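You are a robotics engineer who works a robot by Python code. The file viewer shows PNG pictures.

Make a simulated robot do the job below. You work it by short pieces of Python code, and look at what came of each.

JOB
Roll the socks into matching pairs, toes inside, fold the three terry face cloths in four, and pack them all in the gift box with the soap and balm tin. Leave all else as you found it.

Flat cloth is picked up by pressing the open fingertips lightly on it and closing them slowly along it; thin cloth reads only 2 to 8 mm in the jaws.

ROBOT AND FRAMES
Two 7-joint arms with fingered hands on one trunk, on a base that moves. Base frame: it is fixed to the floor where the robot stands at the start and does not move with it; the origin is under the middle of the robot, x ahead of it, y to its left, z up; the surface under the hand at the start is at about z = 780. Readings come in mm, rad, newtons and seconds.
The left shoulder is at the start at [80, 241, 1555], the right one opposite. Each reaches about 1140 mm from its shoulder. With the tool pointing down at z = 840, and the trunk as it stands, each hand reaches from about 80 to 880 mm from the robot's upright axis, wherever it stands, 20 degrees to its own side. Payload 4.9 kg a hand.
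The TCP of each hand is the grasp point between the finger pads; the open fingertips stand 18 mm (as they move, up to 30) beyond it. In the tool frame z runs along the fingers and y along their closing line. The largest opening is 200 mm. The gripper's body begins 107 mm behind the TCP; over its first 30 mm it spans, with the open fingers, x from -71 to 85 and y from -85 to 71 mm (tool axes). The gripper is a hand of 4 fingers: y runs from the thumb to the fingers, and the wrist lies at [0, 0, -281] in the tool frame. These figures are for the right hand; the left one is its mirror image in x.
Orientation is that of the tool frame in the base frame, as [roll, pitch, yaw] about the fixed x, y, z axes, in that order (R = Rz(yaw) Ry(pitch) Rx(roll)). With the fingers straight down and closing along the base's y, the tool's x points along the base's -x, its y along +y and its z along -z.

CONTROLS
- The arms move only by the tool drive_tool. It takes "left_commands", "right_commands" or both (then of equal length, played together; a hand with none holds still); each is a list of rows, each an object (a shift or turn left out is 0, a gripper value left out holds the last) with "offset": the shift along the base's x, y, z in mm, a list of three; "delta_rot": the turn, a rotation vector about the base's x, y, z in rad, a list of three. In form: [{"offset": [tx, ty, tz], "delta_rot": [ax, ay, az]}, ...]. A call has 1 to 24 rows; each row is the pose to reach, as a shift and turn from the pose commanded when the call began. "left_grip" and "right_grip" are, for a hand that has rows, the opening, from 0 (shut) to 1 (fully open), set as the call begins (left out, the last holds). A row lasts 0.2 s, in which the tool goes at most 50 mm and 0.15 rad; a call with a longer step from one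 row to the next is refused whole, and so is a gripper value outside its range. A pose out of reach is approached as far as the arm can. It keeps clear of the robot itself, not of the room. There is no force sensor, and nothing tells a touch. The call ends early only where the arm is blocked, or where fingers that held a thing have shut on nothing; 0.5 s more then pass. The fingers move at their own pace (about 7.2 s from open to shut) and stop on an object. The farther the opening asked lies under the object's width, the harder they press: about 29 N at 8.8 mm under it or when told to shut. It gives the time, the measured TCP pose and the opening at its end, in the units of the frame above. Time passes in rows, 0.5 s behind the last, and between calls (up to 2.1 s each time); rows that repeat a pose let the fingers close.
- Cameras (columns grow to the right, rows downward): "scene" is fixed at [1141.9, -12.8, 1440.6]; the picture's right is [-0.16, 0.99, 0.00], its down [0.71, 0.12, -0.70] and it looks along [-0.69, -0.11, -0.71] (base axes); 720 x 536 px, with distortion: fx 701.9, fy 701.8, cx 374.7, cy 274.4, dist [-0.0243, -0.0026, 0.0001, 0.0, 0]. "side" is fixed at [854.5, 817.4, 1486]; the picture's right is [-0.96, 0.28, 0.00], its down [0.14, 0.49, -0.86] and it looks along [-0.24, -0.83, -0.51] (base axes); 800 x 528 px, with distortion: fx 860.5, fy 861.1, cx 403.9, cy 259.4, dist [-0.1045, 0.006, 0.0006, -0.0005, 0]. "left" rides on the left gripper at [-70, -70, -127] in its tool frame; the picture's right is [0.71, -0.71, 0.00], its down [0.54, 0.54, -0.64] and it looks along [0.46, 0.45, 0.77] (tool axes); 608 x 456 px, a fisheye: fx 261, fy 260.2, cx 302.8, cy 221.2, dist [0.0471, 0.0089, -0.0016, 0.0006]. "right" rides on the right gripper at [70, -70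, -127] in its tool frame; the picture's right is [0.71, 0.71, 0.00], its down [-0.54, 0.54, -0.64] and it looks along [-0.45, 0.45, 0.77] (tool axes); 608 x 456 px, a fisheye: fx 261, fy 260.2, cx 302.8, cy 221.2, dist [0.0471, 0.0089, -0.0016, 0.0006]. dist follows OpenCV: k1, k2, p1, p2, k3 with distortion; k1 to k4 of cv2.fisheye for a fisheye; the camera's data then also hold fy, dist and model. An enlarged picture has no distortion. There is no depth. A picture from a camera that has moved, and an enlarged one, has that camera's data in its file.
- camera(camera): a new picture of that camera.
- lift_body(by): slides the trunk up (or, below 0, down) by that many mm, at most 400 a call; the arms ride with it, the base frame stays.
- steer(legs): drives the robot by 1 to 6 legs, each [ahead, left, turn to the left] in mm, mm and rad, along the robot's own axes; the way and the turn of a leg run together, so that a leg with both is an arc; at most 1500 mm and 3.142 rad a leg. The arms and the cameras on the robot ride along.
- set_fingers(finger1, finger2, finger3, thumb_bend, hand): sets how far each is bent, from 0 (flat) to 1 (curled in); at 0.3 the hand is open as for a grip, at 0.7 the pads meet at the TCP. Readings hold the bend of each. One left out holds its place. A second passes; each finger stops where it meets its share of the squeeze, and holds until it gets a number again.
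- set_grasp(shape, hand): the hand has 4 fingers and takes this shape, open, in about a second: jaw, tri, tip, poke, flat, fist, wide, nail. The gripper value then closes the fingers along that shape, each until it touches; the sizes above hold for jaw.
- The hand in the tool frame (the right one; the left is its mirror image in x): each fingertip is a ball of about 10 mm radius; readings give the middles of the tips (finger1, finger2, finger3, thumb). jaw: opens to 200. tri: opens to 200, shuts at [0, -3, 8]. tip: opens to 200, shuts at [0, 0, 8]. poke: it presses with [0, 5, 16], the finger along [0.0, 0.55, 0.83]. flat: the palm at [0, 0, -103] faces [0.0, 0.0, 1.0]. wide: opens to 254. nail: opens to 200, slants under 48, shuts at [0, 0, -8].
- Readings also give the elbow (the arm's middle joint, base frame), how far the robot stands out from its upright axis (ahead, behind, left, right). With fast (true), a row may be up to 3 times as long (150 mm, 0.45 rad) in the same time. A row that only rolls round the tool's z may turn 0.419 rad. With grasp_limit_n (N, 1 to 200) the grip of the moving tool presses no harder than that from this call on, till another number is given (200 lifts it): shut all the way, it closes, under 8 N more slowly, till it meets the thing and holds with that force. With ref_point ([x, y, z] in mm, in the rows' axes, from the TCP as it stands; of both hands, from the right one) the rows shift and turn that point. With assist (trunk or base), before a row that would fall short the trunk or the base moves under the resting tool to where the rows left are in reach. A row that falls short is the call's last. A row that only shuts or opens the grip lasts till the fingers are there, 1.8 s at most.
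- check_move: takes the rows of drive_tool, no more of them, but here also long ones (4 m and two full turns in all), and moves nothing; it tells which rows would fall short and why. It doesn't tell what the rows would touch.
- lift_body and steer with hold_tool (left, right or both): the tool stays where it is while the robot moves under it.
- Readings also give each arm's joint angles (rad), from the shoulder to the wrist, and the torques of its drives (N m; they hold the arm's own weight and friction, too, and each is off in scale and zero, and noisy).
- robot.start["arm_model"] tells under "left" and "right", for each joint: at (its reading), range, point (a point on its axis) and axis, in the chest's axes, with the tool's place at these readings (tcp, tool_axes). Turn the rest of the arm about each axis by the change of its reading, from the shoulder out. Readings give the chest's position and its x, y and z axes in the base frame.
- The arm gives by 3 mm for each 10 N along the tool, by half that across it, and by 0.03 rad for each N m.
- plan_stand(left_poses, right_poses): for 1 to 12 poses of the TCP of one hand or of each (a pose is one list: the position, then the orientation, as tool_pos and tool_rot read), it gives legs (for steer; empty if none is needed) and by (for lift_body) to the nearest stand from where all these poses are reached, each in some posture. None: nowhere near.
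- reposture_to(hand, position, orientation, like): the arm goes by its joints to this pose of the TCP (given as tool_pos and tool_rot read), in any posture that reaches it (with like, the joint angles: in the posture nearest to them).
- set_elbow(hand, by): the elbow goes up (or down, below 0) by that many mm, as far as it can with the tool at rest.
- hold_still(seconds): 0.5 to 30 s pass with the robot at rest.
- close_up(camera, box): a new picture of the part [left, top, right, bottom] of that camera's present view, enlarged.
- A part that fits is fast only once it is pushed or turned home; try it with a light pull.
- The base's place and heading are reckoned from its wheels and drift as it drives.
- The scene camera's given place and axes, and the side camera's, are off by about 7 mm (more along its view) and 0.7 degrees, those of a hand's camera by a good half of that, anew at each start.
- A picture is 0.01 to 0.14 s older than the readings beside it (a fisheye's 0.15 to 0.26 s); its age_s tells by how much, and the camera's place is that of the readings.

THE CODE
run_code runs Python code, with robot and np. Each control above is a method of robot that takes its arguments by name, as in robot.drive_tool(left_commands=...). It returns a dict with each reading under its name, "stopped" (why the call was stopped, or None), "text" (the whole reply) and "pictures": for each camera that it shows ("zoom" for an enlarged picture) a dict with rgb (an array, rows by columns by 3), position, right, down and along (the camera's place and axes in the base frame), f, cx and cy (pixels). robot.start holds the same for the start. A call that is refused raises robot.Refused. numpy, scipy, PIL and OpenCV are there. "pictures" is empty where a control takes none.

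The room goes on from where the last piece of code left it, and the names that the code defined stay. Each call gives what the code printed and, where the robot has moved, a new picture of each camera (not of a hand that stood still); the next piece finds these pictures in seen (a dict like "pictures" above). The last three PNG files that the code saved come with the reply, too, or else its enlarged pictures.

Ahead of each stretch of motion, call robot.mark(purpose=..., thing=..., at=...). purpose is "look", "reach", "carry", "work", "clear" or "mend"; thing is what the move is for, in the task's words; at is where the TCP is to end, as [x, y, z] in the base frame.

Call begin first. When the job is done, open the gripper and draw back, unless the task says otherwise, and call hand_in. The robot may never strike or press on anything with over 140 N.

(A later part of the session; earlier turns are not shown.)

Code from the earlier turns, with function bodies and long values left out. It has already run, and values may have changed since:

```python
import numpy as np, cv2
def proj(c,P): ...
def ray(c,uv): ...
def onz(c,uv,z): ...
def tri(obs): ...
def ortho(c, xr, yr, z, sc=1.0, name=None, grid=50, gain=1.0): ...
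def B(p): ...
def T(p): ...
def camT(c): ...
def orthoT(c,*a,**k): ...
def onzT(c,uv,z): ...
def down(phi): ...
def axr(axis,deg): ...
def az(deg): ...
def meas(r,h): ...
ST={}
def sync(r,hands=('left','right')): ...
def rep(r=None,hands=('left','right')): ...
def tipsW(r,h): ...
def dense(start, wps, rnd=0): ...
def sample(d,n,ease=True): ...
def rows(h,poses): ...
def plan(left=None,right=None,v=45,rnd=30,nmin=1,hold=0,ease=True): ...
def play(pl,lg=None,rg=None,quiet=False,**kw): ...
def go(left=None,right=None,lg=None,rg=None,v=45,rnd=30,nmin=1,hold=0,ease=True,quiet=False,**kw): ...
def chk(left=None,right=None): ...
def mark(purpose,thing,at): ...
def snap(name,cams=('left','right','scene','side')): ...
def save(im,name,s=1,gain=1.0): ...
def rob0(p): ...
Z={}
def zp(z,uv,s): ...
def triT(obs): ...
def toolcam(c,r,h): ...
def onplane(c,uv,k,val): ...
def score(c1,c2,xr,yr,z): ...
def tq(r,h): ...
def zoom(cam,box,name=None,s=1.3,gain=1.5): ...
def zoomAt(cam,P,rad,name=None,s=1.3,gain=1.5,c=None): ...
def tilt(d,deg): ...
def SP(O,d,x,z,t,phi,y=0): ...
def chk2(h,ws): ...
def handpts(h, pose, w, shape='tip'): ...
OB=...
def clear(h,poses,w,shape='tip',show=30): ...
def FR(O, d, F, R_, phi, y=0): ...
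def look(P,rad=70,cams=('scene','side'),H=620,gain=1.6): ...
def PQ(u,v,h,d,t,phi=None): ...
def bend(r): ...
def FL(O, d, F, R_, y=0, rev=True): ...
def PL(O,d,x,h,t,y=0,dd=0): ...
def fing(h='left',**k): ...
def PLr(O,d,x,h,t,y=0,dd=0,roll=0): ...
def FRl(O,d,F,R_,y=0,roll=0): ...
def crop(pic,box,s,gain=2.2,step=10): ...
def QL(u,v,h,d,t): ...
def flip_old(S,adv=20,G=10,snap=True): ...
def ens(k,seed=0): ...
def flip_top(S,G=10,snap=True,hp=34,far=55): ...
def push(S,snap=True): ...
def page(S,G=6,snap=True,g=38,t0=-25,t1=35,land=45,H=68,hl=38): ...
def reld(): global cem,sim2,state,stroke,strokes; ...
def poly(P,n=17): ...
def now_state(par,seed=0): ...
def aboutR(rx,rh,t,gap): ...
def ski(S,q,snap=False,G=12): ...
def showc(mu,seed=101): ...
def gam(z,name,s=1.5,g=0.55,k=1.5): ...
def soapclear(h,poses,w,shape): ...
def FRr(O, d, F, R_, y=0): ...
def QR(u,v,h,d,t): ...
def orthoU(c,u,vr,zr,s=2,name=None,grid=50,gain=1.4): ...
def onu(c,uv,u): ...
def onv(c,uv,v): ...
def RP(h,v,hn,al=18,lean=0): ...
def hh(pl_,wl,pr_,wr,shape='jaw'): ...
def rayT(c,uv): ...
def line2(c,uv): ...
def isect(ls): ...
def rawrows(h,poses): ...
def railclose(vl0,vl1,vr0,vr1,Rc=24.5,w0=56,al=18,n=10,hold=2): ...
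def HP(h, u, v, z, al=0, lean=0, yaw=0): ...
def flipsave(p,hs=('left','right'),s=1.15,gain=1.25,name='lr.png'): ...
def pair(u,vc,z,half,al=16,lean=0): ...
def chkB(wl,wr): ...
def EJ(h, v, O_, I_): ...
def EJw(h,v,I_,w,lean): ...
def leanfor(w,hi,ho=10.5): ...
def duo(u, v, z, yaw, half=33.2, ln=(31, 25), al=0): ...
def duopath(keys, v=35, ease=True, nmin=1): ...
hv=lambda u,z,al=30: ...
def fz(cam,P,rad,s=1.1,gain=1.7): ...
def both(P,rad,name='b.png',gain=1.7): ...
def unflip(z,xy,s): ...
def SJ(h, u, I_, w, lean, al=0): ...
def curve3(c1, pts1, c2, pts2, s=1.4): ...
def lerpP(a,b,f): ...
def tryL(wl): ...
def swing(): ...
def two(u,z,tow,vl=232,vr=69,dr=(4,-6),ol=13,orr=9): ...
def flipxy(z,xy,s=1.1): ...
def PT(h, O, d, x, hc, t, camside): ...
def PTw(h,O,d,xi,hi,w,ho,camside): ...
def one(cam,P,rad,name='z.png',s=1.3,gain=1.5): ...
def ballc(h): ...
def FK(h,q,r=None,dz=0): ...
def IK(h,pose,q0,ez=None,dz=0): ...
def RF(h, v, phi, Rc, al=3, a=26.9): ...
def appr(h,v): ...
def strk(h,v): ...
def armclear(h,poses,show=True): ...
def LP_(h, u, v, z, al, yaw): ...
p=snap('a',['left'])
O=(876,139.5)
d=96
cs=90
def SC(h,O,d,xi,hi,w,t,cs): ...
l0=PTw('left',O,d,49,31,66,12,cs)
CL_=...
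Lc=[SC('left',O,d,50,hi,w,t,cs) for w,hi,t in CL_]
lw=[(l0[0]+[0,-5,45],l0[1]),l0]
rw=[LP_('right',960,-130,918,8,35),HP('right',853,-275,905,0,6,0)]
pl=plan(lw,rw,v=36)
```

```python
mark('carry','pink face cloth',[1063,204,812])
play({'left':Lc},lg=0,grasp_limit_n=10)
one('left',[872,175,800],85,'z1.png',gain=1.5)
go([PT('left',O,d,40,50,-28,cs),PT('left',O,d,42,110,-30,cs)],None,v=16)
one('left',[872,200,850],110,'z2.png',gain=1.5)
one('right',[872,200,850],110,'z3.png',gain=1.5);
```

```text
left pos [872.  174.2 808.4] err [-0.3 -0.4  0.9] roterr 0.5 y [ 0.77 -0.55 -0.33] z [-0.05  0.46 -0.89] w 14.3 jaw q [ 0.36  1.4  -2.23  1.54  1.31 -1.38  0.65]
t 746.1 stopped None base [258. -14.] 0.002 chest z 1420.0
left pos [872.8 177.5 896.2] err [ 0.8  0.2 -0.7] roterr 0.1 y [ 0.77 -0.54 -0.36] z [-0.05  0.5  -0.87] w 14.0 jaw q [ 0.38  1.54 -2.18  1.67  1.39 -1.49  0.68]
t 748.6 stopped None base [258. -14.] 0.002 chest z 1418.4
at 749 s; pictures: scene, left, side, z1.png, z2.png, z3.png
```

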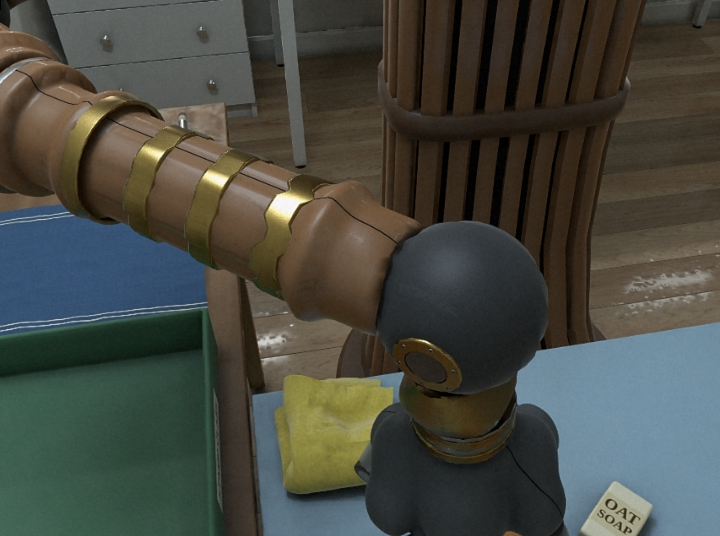

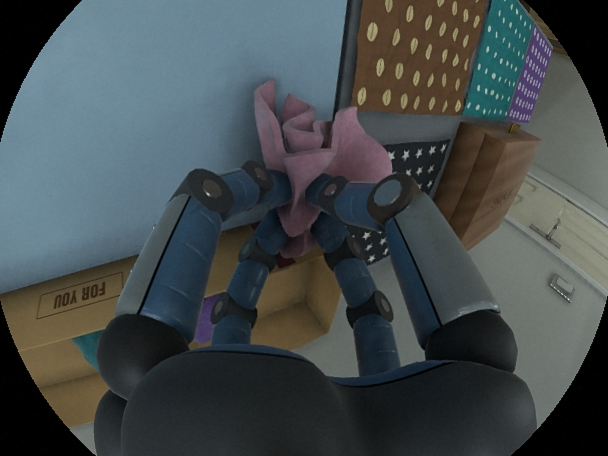

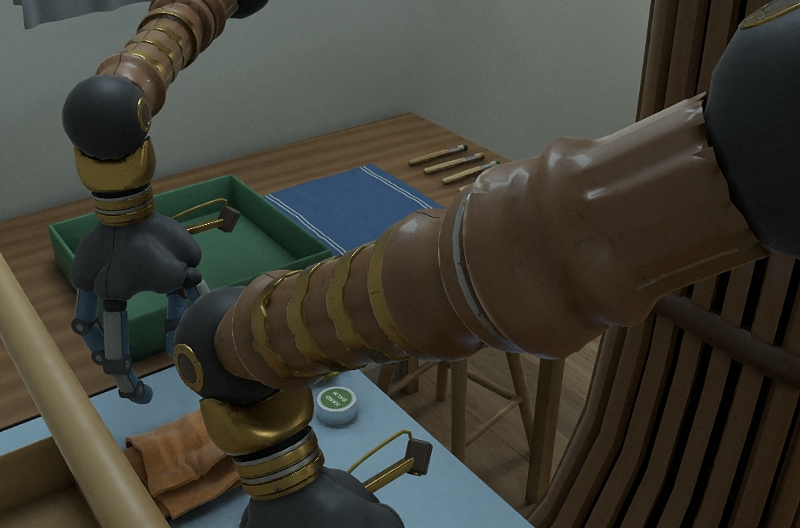

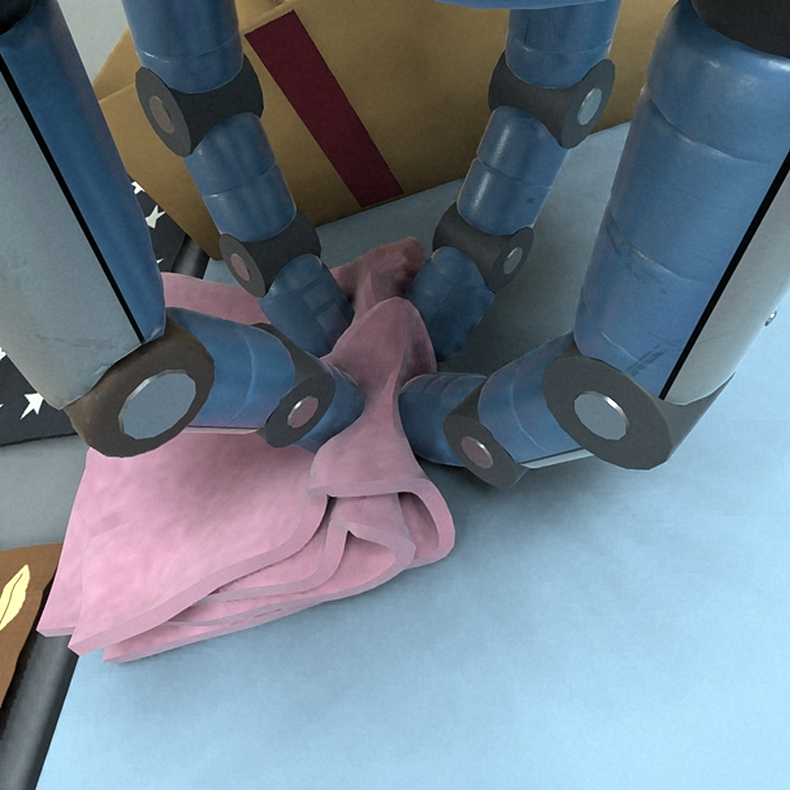

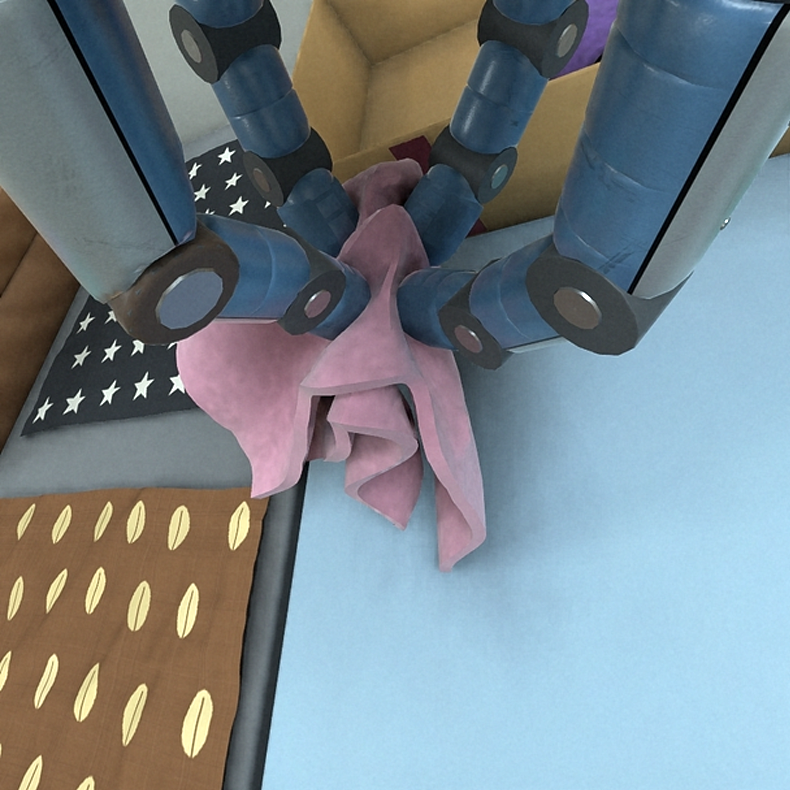

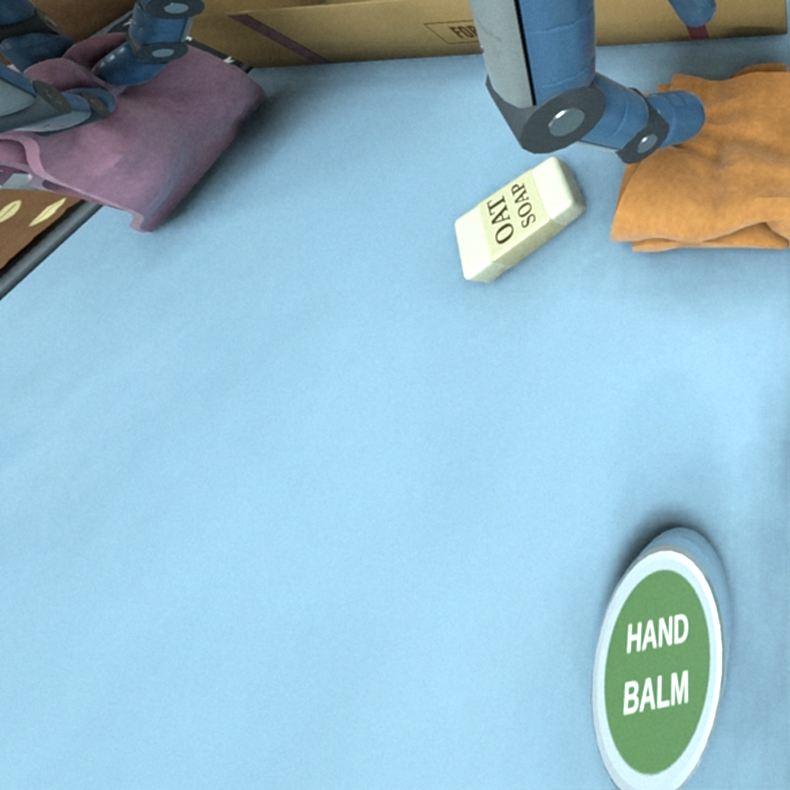

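```python
zl,zr=Z['left'],Z['right']; print('pinch',ballc('left').round(0))
print('bottom near corner',triT([(zl,unflip(zl,(445,570),1.3)),(zr,unflip(zr,(143,228),1.3))]))
for nm,xy in [('top corner',(255,497)),('top mid',(178,355)),('inner',(405,528))]:
    for u_ in (815,830,860):
        print(nm,onu(zl,unflip(zl,xy,1.3),u_).round(0),end=' ')
    print()
```

```text
pinch [872. 181. 890.]
bottom near corner (array([810.1, 205.2, 786.5]), array([0.7, 0.7]))
top corner [815. 224. 876.] top corner [830. 278. 817.] top corner [860. 388. 697.] 
top mid [815. 171. 956.] top mid [830. 202. 933.] top mid [860. 263. 888.] 
inner [815. 198. 832.] inner [830. 241. 752.] inner [860. 328. 592.]
at 749 s; pictures: none, as the robot has not moved
```

```python
def QP(h,u,v,z,dd,t,cs,lat=0):
    # pinch at u,v,z; cloth heading dd; wrist leaning t away from the cloth; extra lean lat toward +v
    ps=PT(h,(u,v),dd,0,z-780,-t,cs); R1=tilt(90,lat)*ps[1]
    return (np.array([u,v,z],float)-8*R1.apply([0,0,1]),R1)
V0=204
c1=[QP('left',880,188,950,72,30,90),QP('left',915,198,978,30,30,90),QP('left',1000,V0,978,3,31,90),QP('left',1085,V0,935,0,32,90,-2)]
c2=[QP('left',1113,V0,903,0,32,90,-3),QP('left',1116,V0,890,0,32,90,-3),QP('left',1097,V0,875,0,31,90,-3),QP('left',1080,V0,852,0,29,90,-3),QP('left',1069,V0,828,0,27,90,-3),QP('left',1064,V0,808,0,24,90,-3)]
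c3=[QP('left',u,V0-dv,z,0,t,90,-3) for u,dv,z,t in [(1063,0,808,23),(1062,0,809,21),(1060,0,810,19),(1058,1,812,17),(1056,1,815,15),(1055,2,820,13),(1055,2,830,12),(1055,3,848,12),(1054,3,872,12),(1050,3,893,12),(1044,3,904,12)]]
pl1=plan(c1,None,v=32)
clear('left',pl1['left']+c2,15,'jaw'); 
for i in (0,2,4,6,8): clear('left',[c3[i]],min(50,15+5.6*(i+1)),'jaw')
armclear('left',pl1['left'][::2]+c2+c3[::3]); chk2('left',pl1['left'][::2]+c2+c3[::3]); print(len(pl1['left']))
```

```text
clear {'boxF': (7.5, 26, 1), 'boxL': (12.5, 26, 2), 'purpleB': (-1.3, 26, 1), 'table': (11.8, 26, 1)}
clear {'boxF': (7.5, 0, 1), 'boxL': (11.4, 0, 2), 'purpleB': (-1.4, 0, 1), 'table': (11.1, 0, 1)}
clear {'boxF': (10.0, 0, 1), 'boxL': (9.5, 0, 2), 'purpleB': (-2.0, 0, 1), 'table': (12.6, 0, 1)}
clear {'boxF': (11.1, 0, 1), 'boxL': (9.0, 0, 2), 'purpleB': (-2.0, 0, 1), 'table': (17.6, 0, 1)}
clear {'boxF': (16.7, 0, 1), 'boxL': (14.6, 0, 2), 'purpleB': (1.5, 0, 1)}
clear {'purpleB': (29.5, 0, 1)}
left arm-rail/wall (38.7, 20) ik 0 [ 0.43  1.72 -2.38  1.46  1.6  -0.72 -1.32]
left ['every row is in reach']
21
at 749 s; pictures: scene, side
```

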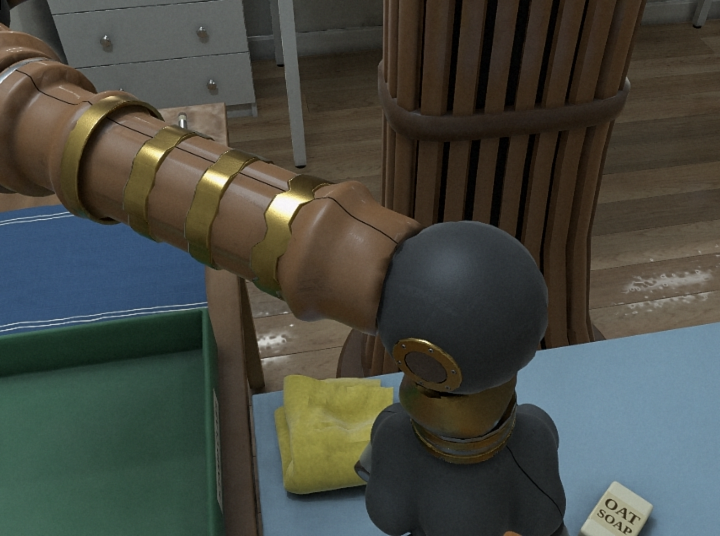

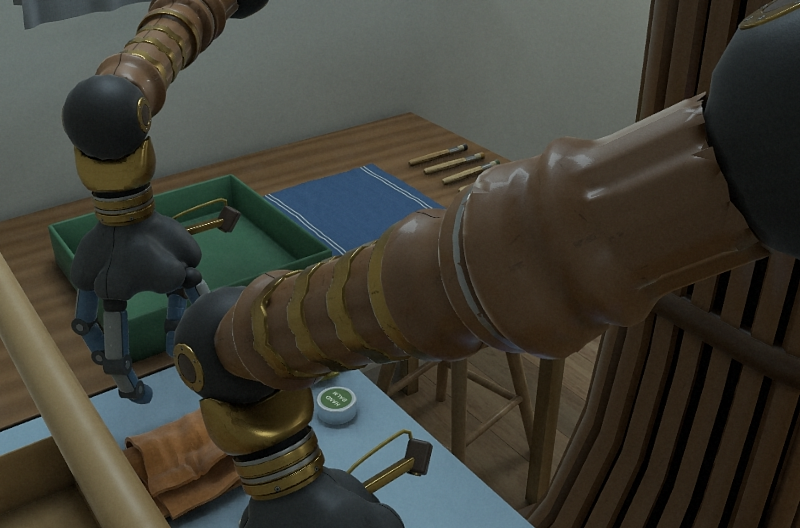

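```python
go(c1+c2[:1],None,v=32)
p=snap('a',['left','right']); flipsave(p,gain=1.6)
one('left',[1120,204,840],110,'z1.png',gain=1.9);
```

```text
left pos [1109.8  204.4  908.9] err [ 1.1  0.7 -0.9] roterr 0.4 y [-0.6  -0.69 -0.42] z [ 0.54  0.04 -0.84] w 13.4 jaw q [ 0.58  1.58 -2.21  1.55  0.85 -0.77 -0.9 ]
t 753.8 stopped None base [258. -14.] 0.002 chest z 1415.8
at 754 s; pictures: scene, left, side, lr.png, z1.png
```

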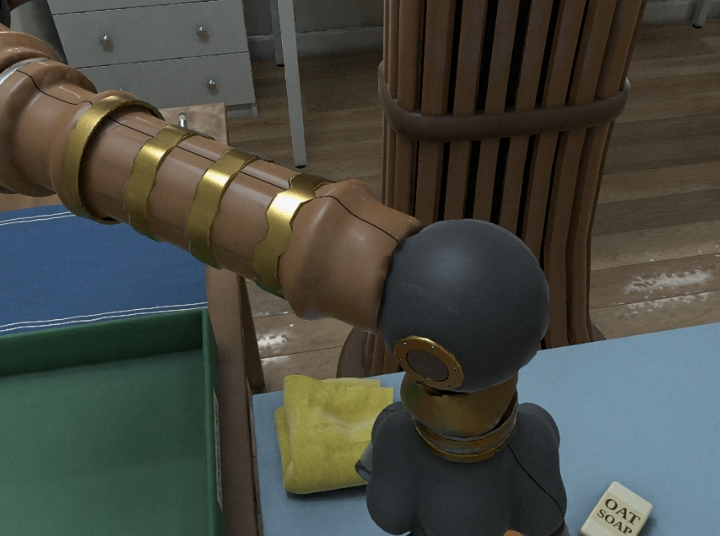

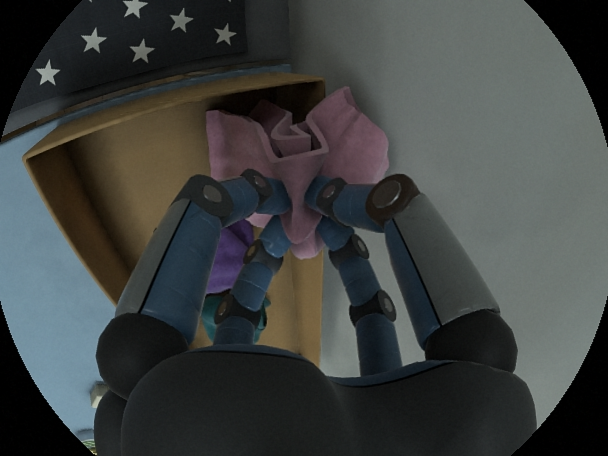

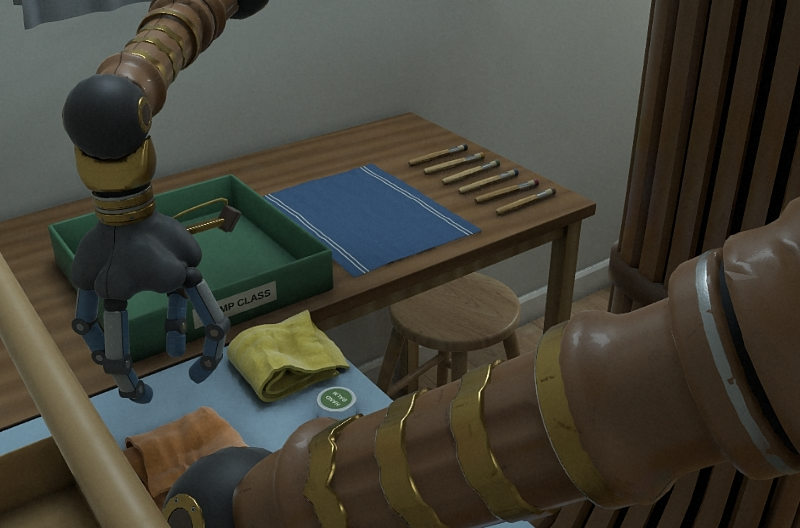

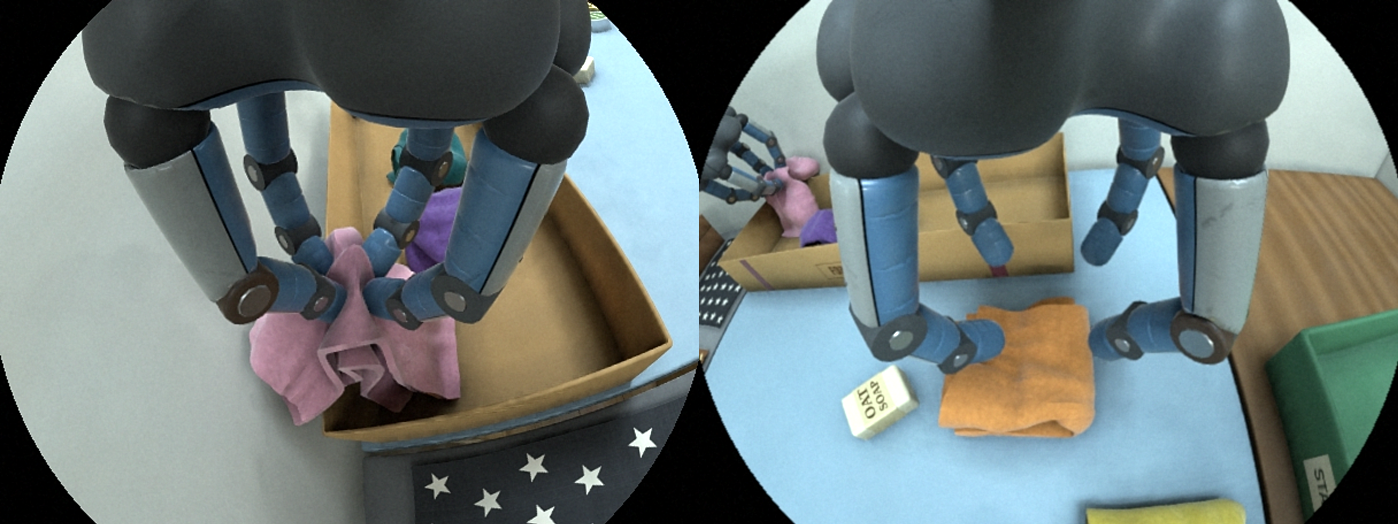

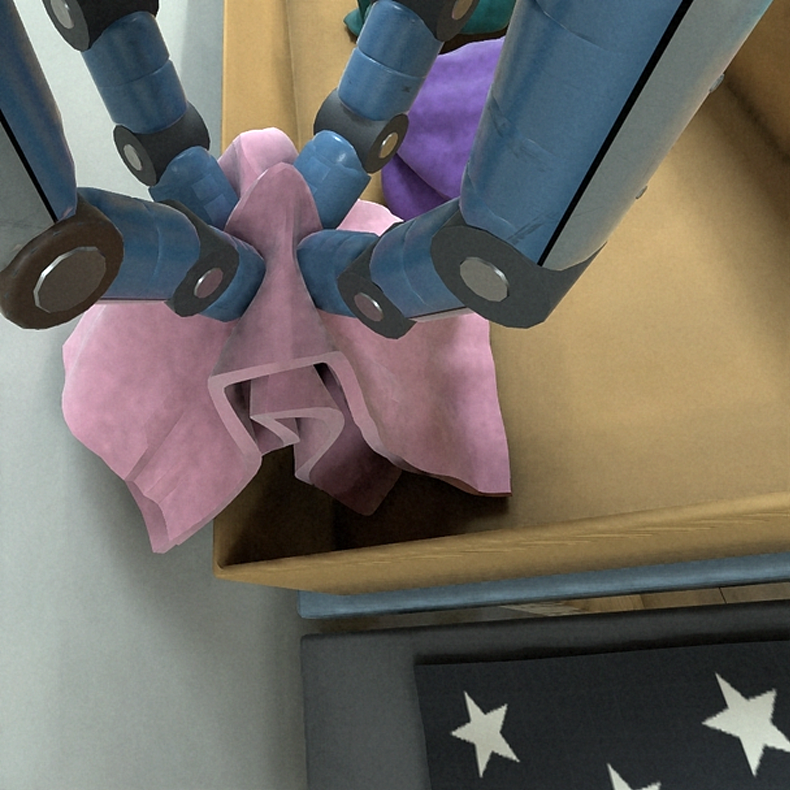

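```python
import inspect
s=snap('a',['left','side','scene'])
print(type(s))
```

```text
<class 'dict'>
at 754 s; pictures: none, as the robot has not moved
```

```python
print(s.keys())
from PIL import Image
import cv2
for k in s:
    Image.fromarray(s[k]['rgb']).resize((s[k]['rgb'].shape[1]*2,s[k]['rgb'].shape[0]*2),Image.LANCZOS).save(f'v_{k}.png')
```

```text
dict_keys(['left', 'side', 'scene'])
at 754 s; pictures: v_left.png, v_side.png, v_scene.png
```

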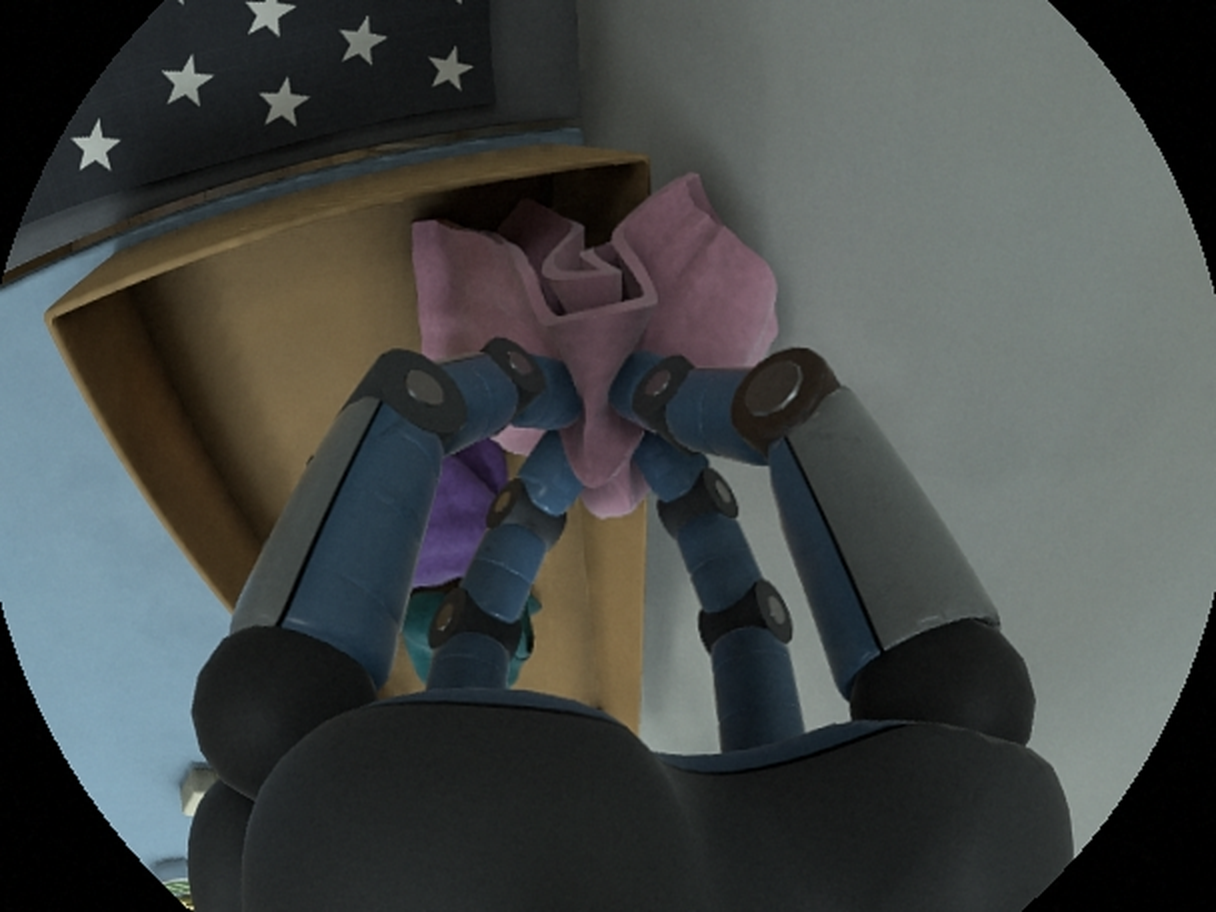

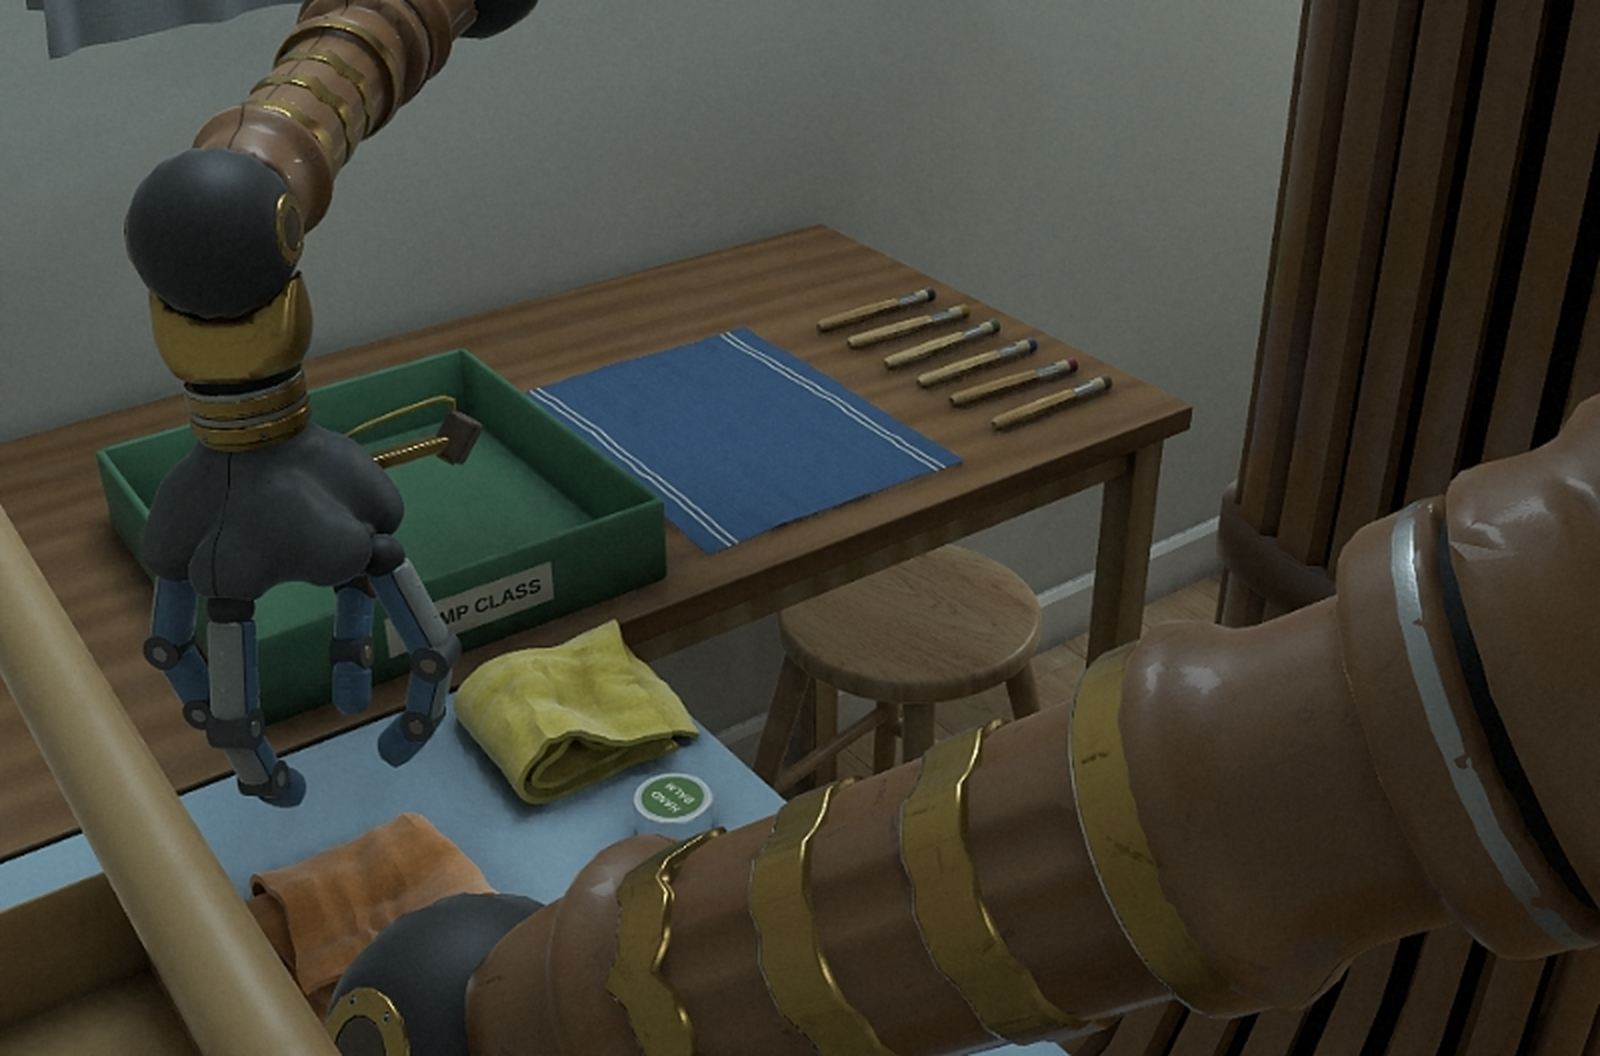

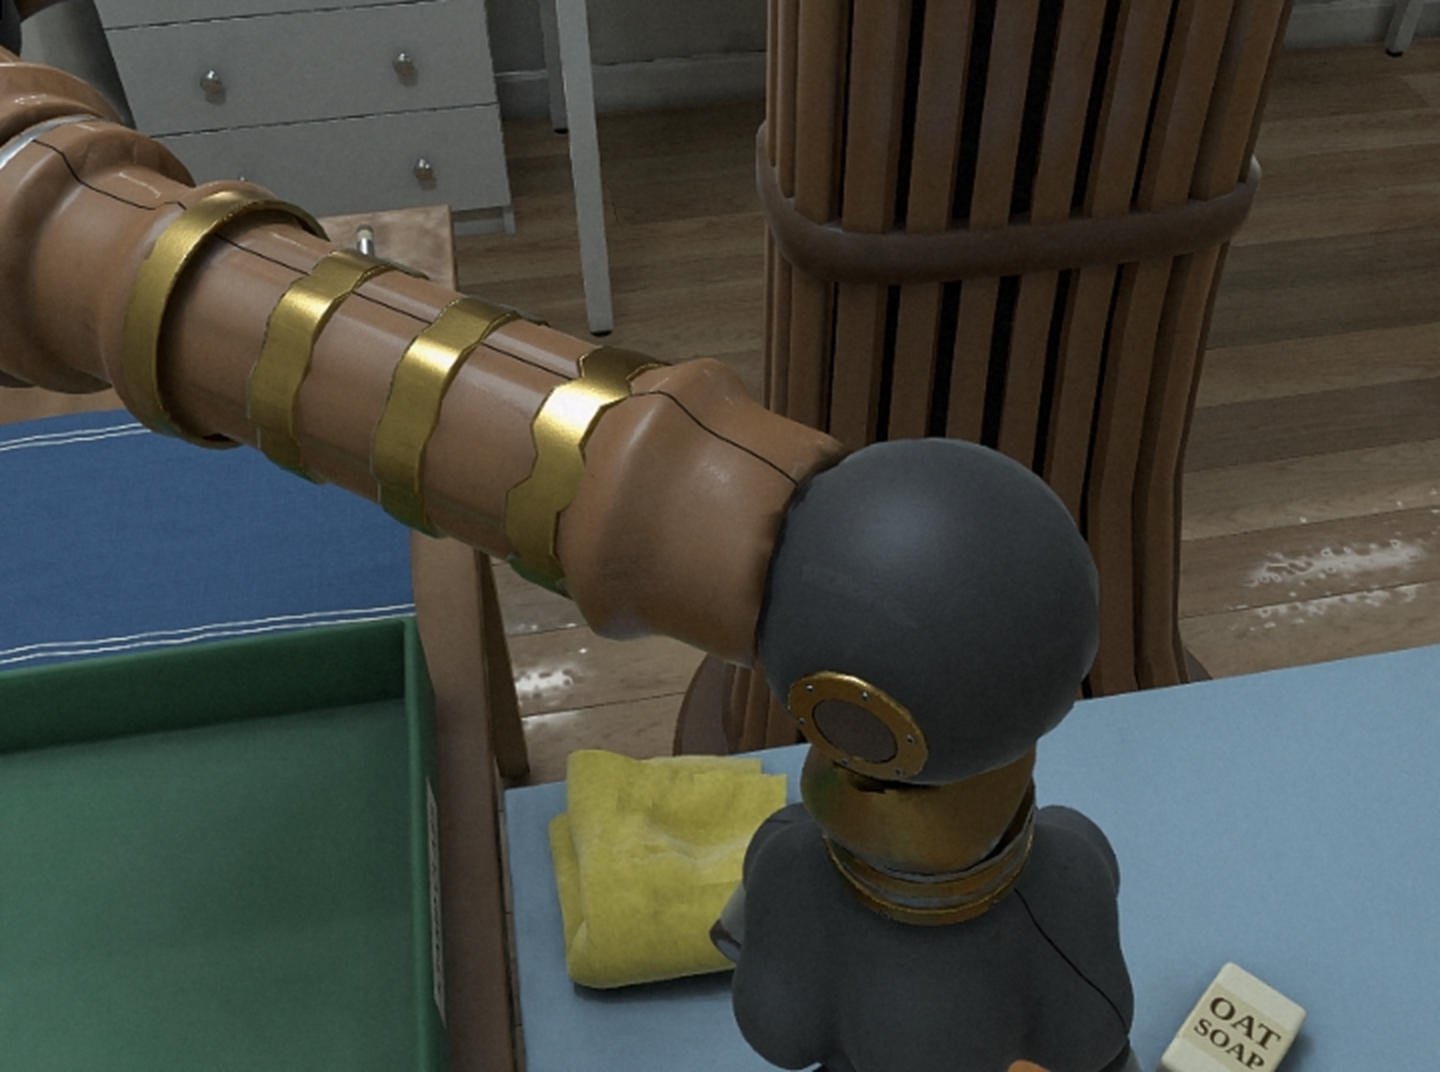

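```python
pic=s['left']
print(T(np.array(pic['position'])))
for nm,uv in dict(botcorner=(415/2,222/2),botedge=(420/2,350/2),botfar=(500/2,440/2),inner=(525/2,200/2),topc=(695/2,175/2),tope=(775/2,290/2),tope2=(770/2,345/2)).items():
    print(nm,[np.round(onzT(pic,uv,z)).tolist() for z in (790,805,820,840,860,880)])
```

```text
[1042.64390371  297.71870963 1020.3       ]
botcorner [[1090.0, 251.0, 790.0], [1087.0, 254.0, 805.0], [1084.0, 257.0, 820.0], [1080.0, 261.0, 840.0], [1076.0, 265.0, 860.0], [1072.0, 269.0, 880.0]]
botedge [[1081.0, 191.0, 790.0], [1078.0, 198.0, 805.0], [1076.0, 205.0, 820.0], [1073.0, 214.0, 840.0], [1069.0, 224.0, 860.0], [1066.0, 233.0, 880.0]]
botfar [[1113.0, 123.0, 790.0], [1108.0, 135.0, 805.0], [1104.0, 146.0, 820.0], [1097.0, 161.0, 840.0], [1091.0, 176.0, 860.0], [1085.0, 192.0, 880.0]]
inner [[1143.0, 251.0, 790.0], [1136.0, 254.0, 805.0], [1130.0, 257.0, 820.0], [1121.0, 261.0, 840.0], [1112.0, 265.0, 860.0], [1104.0, 269.0, 880.0]]
topc [[1247.0, 253.0, 790.0], [1234.0, 256.0, 805.0], [1220.0, 258.0, 820.0], [1202.0, 262.0, 840.0], [1185.0, 266.0, 860.0], [1167.0, 270.0, 880.0]]
tope [[1329.0, 166.0, 790.0], [1310.0, 174.0, 805.0], [1292.0, 183.0, 820.0], [1267.0, 195.0, 840.0], [1242.0, 206.0, 860.0], [1217.0, 217.0, 880.0]]
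tope2 [[1332.0, 120.0, 790.0], [1313.0, 132.0, 805.0], [1294.0, 143.0, 820.0], [1269.0, 159.0, 840.0], [1244.0, 174.0, 860.0], [1219.0, 190.0, 880.0]]
at 754 s; pictures: none, as the robot has not moved
```

```python
d1=[QP('left',1126,204,902,0,38,90,-3),QP('left',1136,204,893,0,43,90,-3)]
d2=[QP('left',1128,204,886,0,42,90,-3),QP('left',1104,204,882,0,36,90,-3),QP('left',1078,204,868,0,28,90,-3),QP('left',1058,204,846,0,19,90,-3),QP('left',1048,204,824,0,14,90,-3),QP('left',1046,204,808,0,12,90,-3)]
print(clear('left',[ST['left']]+d1+d2,16,'jaw'))
print(armclear('left',d1+d2))
print(chk2('left',d1+d2))
for u,t in ((1046,12),(1040,8),(1036,4),(1050,14)):
    for w in (16,40,50):
        print(u,t,w,clear('left',[QP('left',u,204,808,0,t,90,-3)],w,'jaw'))
for p in c3:
    print(np.round(p[0]+8*p[1].apply([0,0,1]),1), np.round(p[1].apply([0,0,-1]),2))
```

```text
clear {'boxF': (7.9, 8, 1), 'boxL': (13.0, 8, 2), 'purpleB': (5.0, 8, 1), 'table': (14.2, 8, 1)}
None
left arm-rail/wall (98.2, 1) ik 0 [ 0.52  1.44 -2.19  1.34  1.32 -0.86 -1.34]
98.2
left ['every row is in reach']
None
clear {'boxF': (7.9, 0, 1), 'boxL': (13.0, 0, 2), 'purpleB': (5.0, 0, 1), 'table': (14.2, 0, 1)}
1046 12 16 None
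clear {'boxF': (4.2, 0, 1), 'boxL': (8.3, 0, 2), 'purpleB': (2.5, 0, 0), 'table': (12.0, 0, 1)}
1046 12 40 None
clear {'boxF': (2.3, 0, 1), 'boxL': (6.3, 0, 2), 'purpleB': (0.4, 0, 0), 'table': (11.1, 0, 1)}
1046 12 50 None
clear {'boxF': (6.4, 0, 1), 'boxL': (13.7, 0, 2), 'purpleB': (7.1, 0, 1), 'table': (15.1, 0, 1)}
1040 8 16 None
clear {'boxF': (1.7, 0, 1), 'boxL': (9.0, 0, 2), 'purpleB': (1.5, 0, 0), 'table': (13.4, 0, 1)}
1040 8 40 None
clear {'boxF': (-0.2, 0, 1), 'boxL': (7.1, 0, 2), 'purpleB': (-0.8, 0, 0), 'table': (12.8, 0, 1)}
1040 8 50 None
clear {'boxF': (6.7, 0, 1), 'boxL': (14.7, 0, 2), 'purpleB': (6.6, 0, 0), 'table': (15.9, 0, 1)}
1036 4 16 None
clear {'boxF': (2.0, 0, 1), 'boxL': (10.3, 0, 2), 'purpleB': (0.8, 0, 0), 'table': (14.9, 0, 1)}
1036 4 40 None
clear {'boxF': (0.1, 0, 1), 'boxL': (8.4, 0, 2), 'purpleB': (-1.9, 0, 0), 'table': (14.5, 0, 1)}
1036 4 50 None
clear {'boxF': (8.7, 0, 1), 'boxL': (12.8, 0, 2), 'purpleB': (3.7, 0, 1), 'table': (13.8, 0, 1)}
1050 14 16 None
clear {'boxF': (4.9, 0, 1), 'boxL': (8.1, 0, 2), 'purpleB': (1.4, 0, 1), 'table': (11.3, 0, 1)}
1050 14 40 None
clear {'boxF': (3.4, 0, 1), 'boxL': (6.1, 0, 2), 'purpleB': (0.5, 0, 0), 'table': (10.2, 0, 1)}
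1050 14 50 None
[1063.  204.  808.] [-0.39 -0.05  0.92]
[1062.  204.  809.] [-0.36 -0.05  0.93]
[1060.  204.  810.] [-0.33 -0.05  0.94]
[1058.  203.  812.] [-0.29 -0.05  0.95]
[1056.  203.  815.] [-0.26 -0.05  0.96]
[1055.  202.  820.] [-0.22 -0.05  0.97]
[1055.  202.  830.] [-0.21 -0.05  0.98]
[1055.  201.  848.] [-0.21 -0.05  0.98]
[1054.  201.  872.] [-0.21 -0.05  0.98]
[1050.  201.  893.] [-0.21 -0.05  0.98]
[1044.  201.  904.] [-0.21 -0.05  0.98]
at 754 s; pictures: scene, side
```

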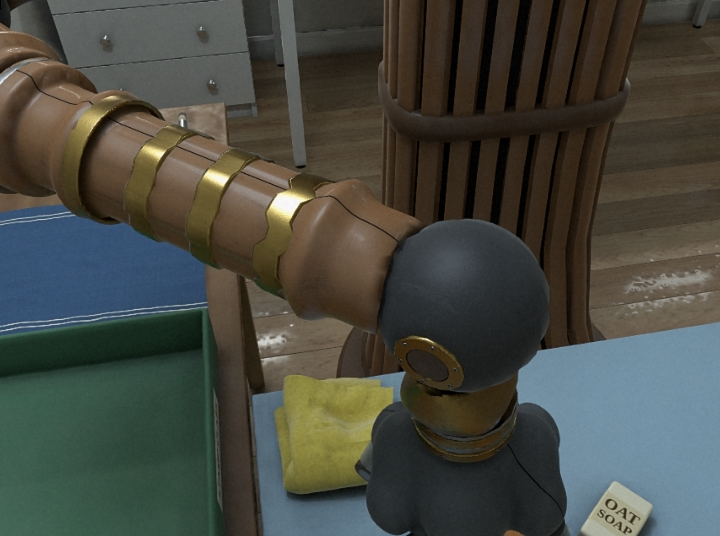

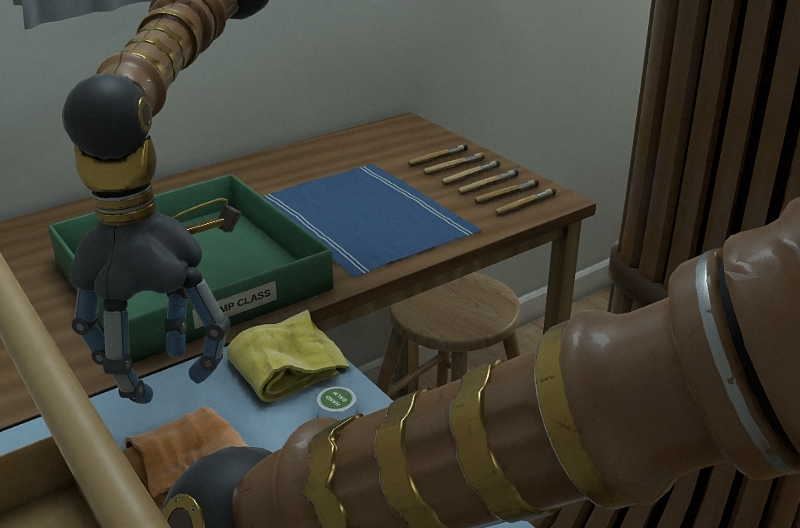

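```python
mark('carry','pink face cloth',(1048,204,808))
go(d1,None,nmin=3)
s=snap('a',['left']); pic=s['left']
Image.fromarray(np.clip(pic['rgb']*1.4,0,255).astype(np.uint8)).resize((1216,912),Image.LANCZOS).save('v_left.png')
```

```text
left pos [1131.2  203.9  896.9] err [ 0.7  0.2 -1.9] roterr 0.3 y [-0.52 -0.68 -0.52] z [ 0.68  0.04 -0.73] w 13.4 jaw q [ 0.61  1.47 -2.19  1.55  0.48 -0.8  -0.72]
t 754.9 stopped None base [258. -14.] 0.002 chest z 1415.9
at 755 s; pictures: scene, left, side, v_left.png
```

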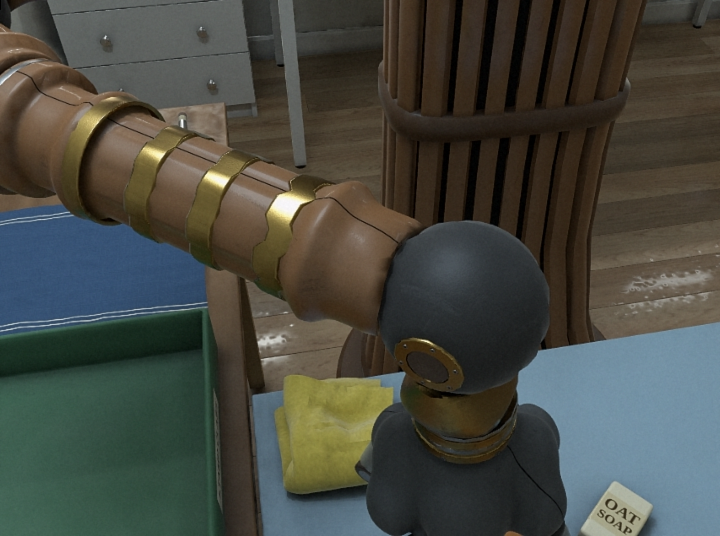

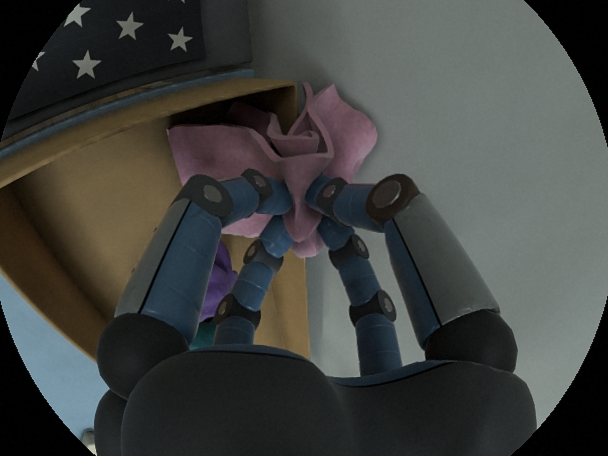

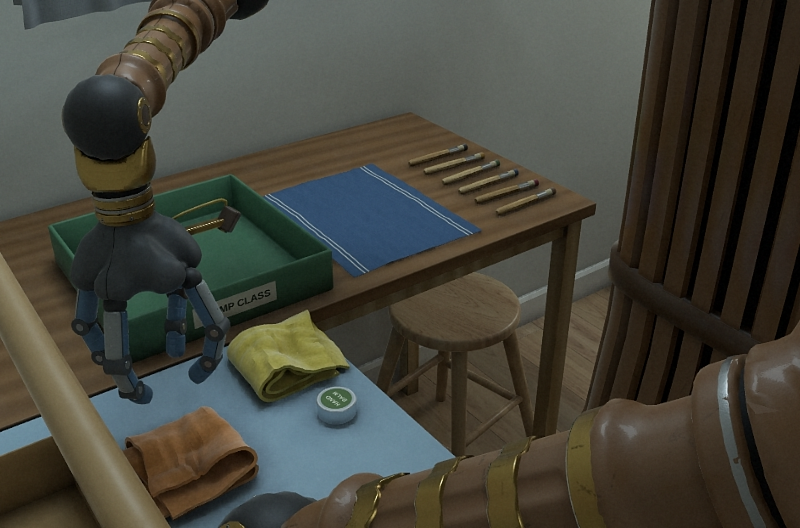

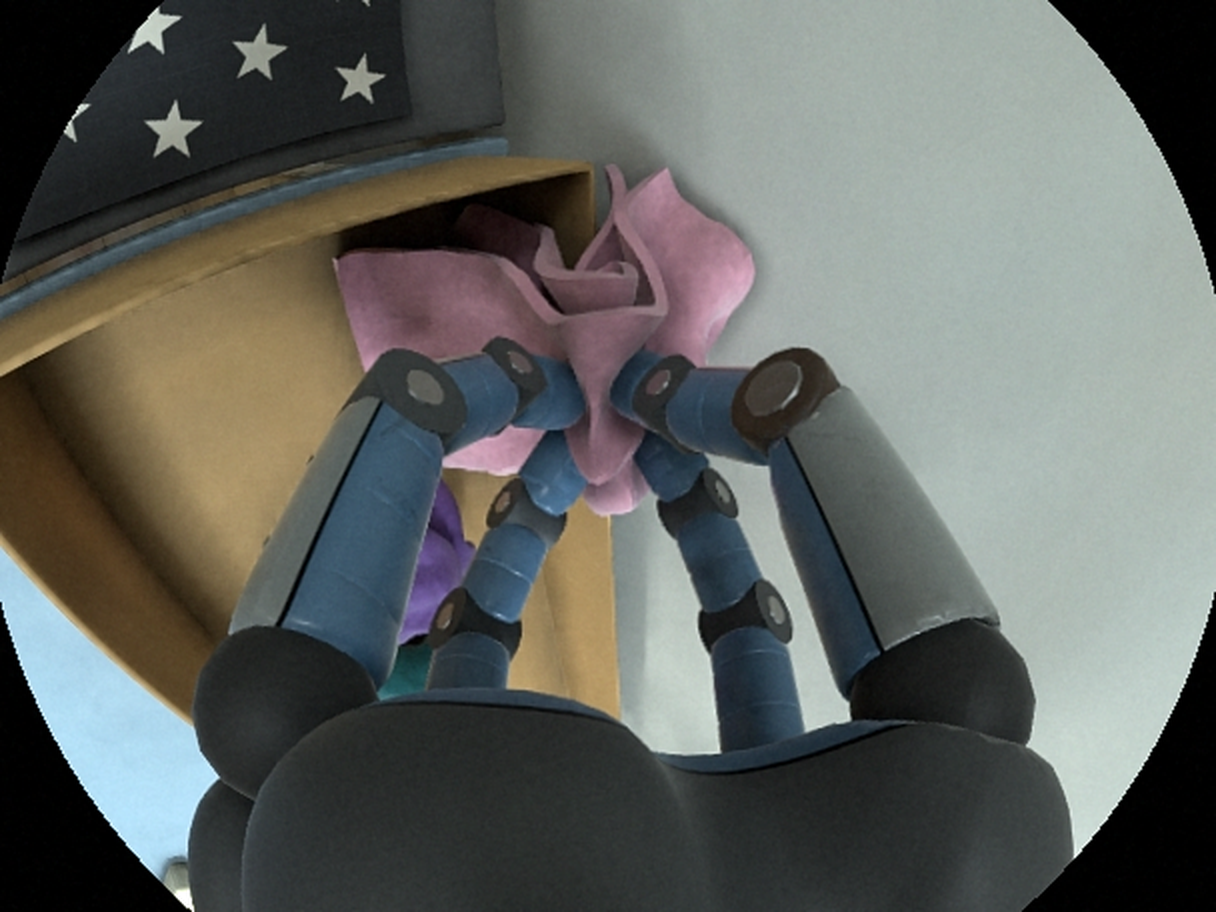

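```python
print(T(np.array(pic['position'])))
for nm,uv in dict(botcorner=(335/2,258/2),botedge=(363/2,368/2),botfar=(445/2,465/2),inner=(465/2,207/2)).items():
    print(nm,[np.round(onzT(pic,uv,z)).tolist() for z in (786,795,805,820,840)])
one('left',(1100,230,800),90,'z.png',gain=2.0)
```

```text
[1046.32141815  298.22456292  994.5       ]
botcorner [[1094.0, 250.0, 786.0], [1092.0, 252.0, 795.0], [1090.0, 254.0, 805.0], [1087.0, 258.0, 820.0], [1082.0, 262.0, 840.0]]
botedge [[1093.0, 200.0, 786.0], [1091.0, 204.0, 795.0], [1089.0, 209.0, 805.0], [1085.0, 216.0, 820.0], [1081.0, 226.0, 840.0]]
botfar [[1117.0, 131.0, 786.0], [1114.0, 139.0, 795.0], [1111.0, 147.0, 805.0], [1106.0, 159.0, 820.0], [1099.0, 175.0, 840.0]]
inner [[1155.0, 254.0, 786.0], [1150.0, 256.0, 795.0], [1145.0, 258.0, 805.0], [1137.0, 262.0, 820.0], [1127.0, 266.0, 840.0]]
at 755 s; pictures: z.png
```

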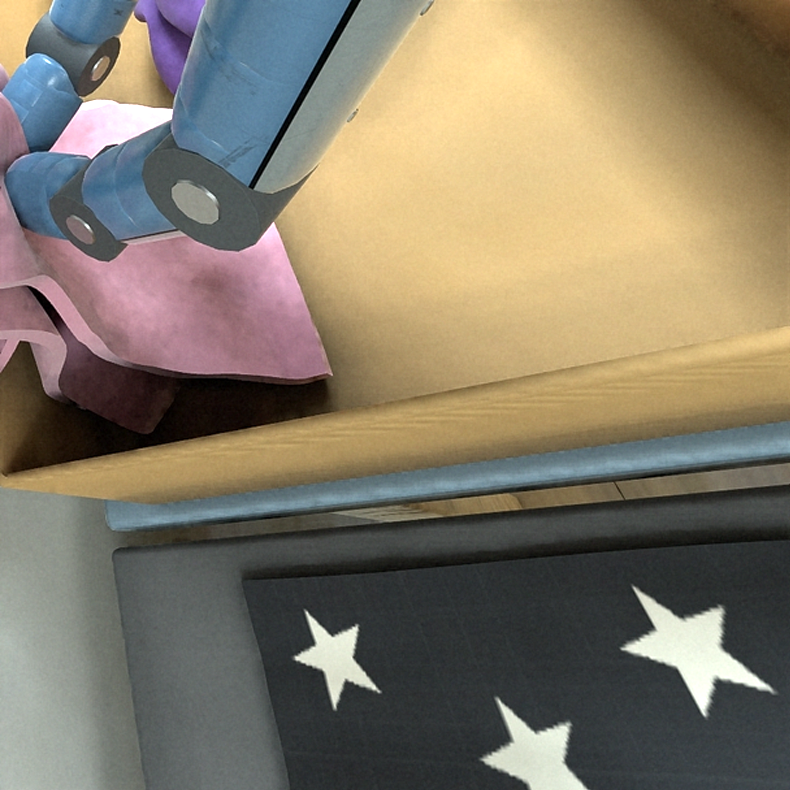

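```python
d1=[QP('left',1137,204,908,0,45,90,-3),QP('left',1138,204,920,0,46,90,-3)]
clear('left',d1,16,'jaw'); armclear('left',d1)
go(d1,None,nmin=2)
s=snap('a',['left']); pic=s['left']
Image.fromarray(np.clip(pic['rgb']*1.4,0,255).astype(np.uint8)).resize((1216,912),Image.LANCZOS).save('v_left.png')
```

```text
clear {}
left arm-rail/wall (100.9, 0) ik 0 [ 0.64  1.48 -2.16  1.59  0.43 -0.83 -0.69]
left pos [1132.3  204.   924. ] err [ 0.   0.3 -1.5] roterr 0.3 y [-0.49 -0.68 -0.54] z [ 0.72  0.03 -0.69] w 13.3 jaw q [ 0.64  1.48 -2.17  1.6   0.4  -0.83 -0.68]
t 755.8 stopped None base [258. -14.] 0.002 chest z 1420.2
at 756 s; pictures: scene, left, side, v_left.png
```

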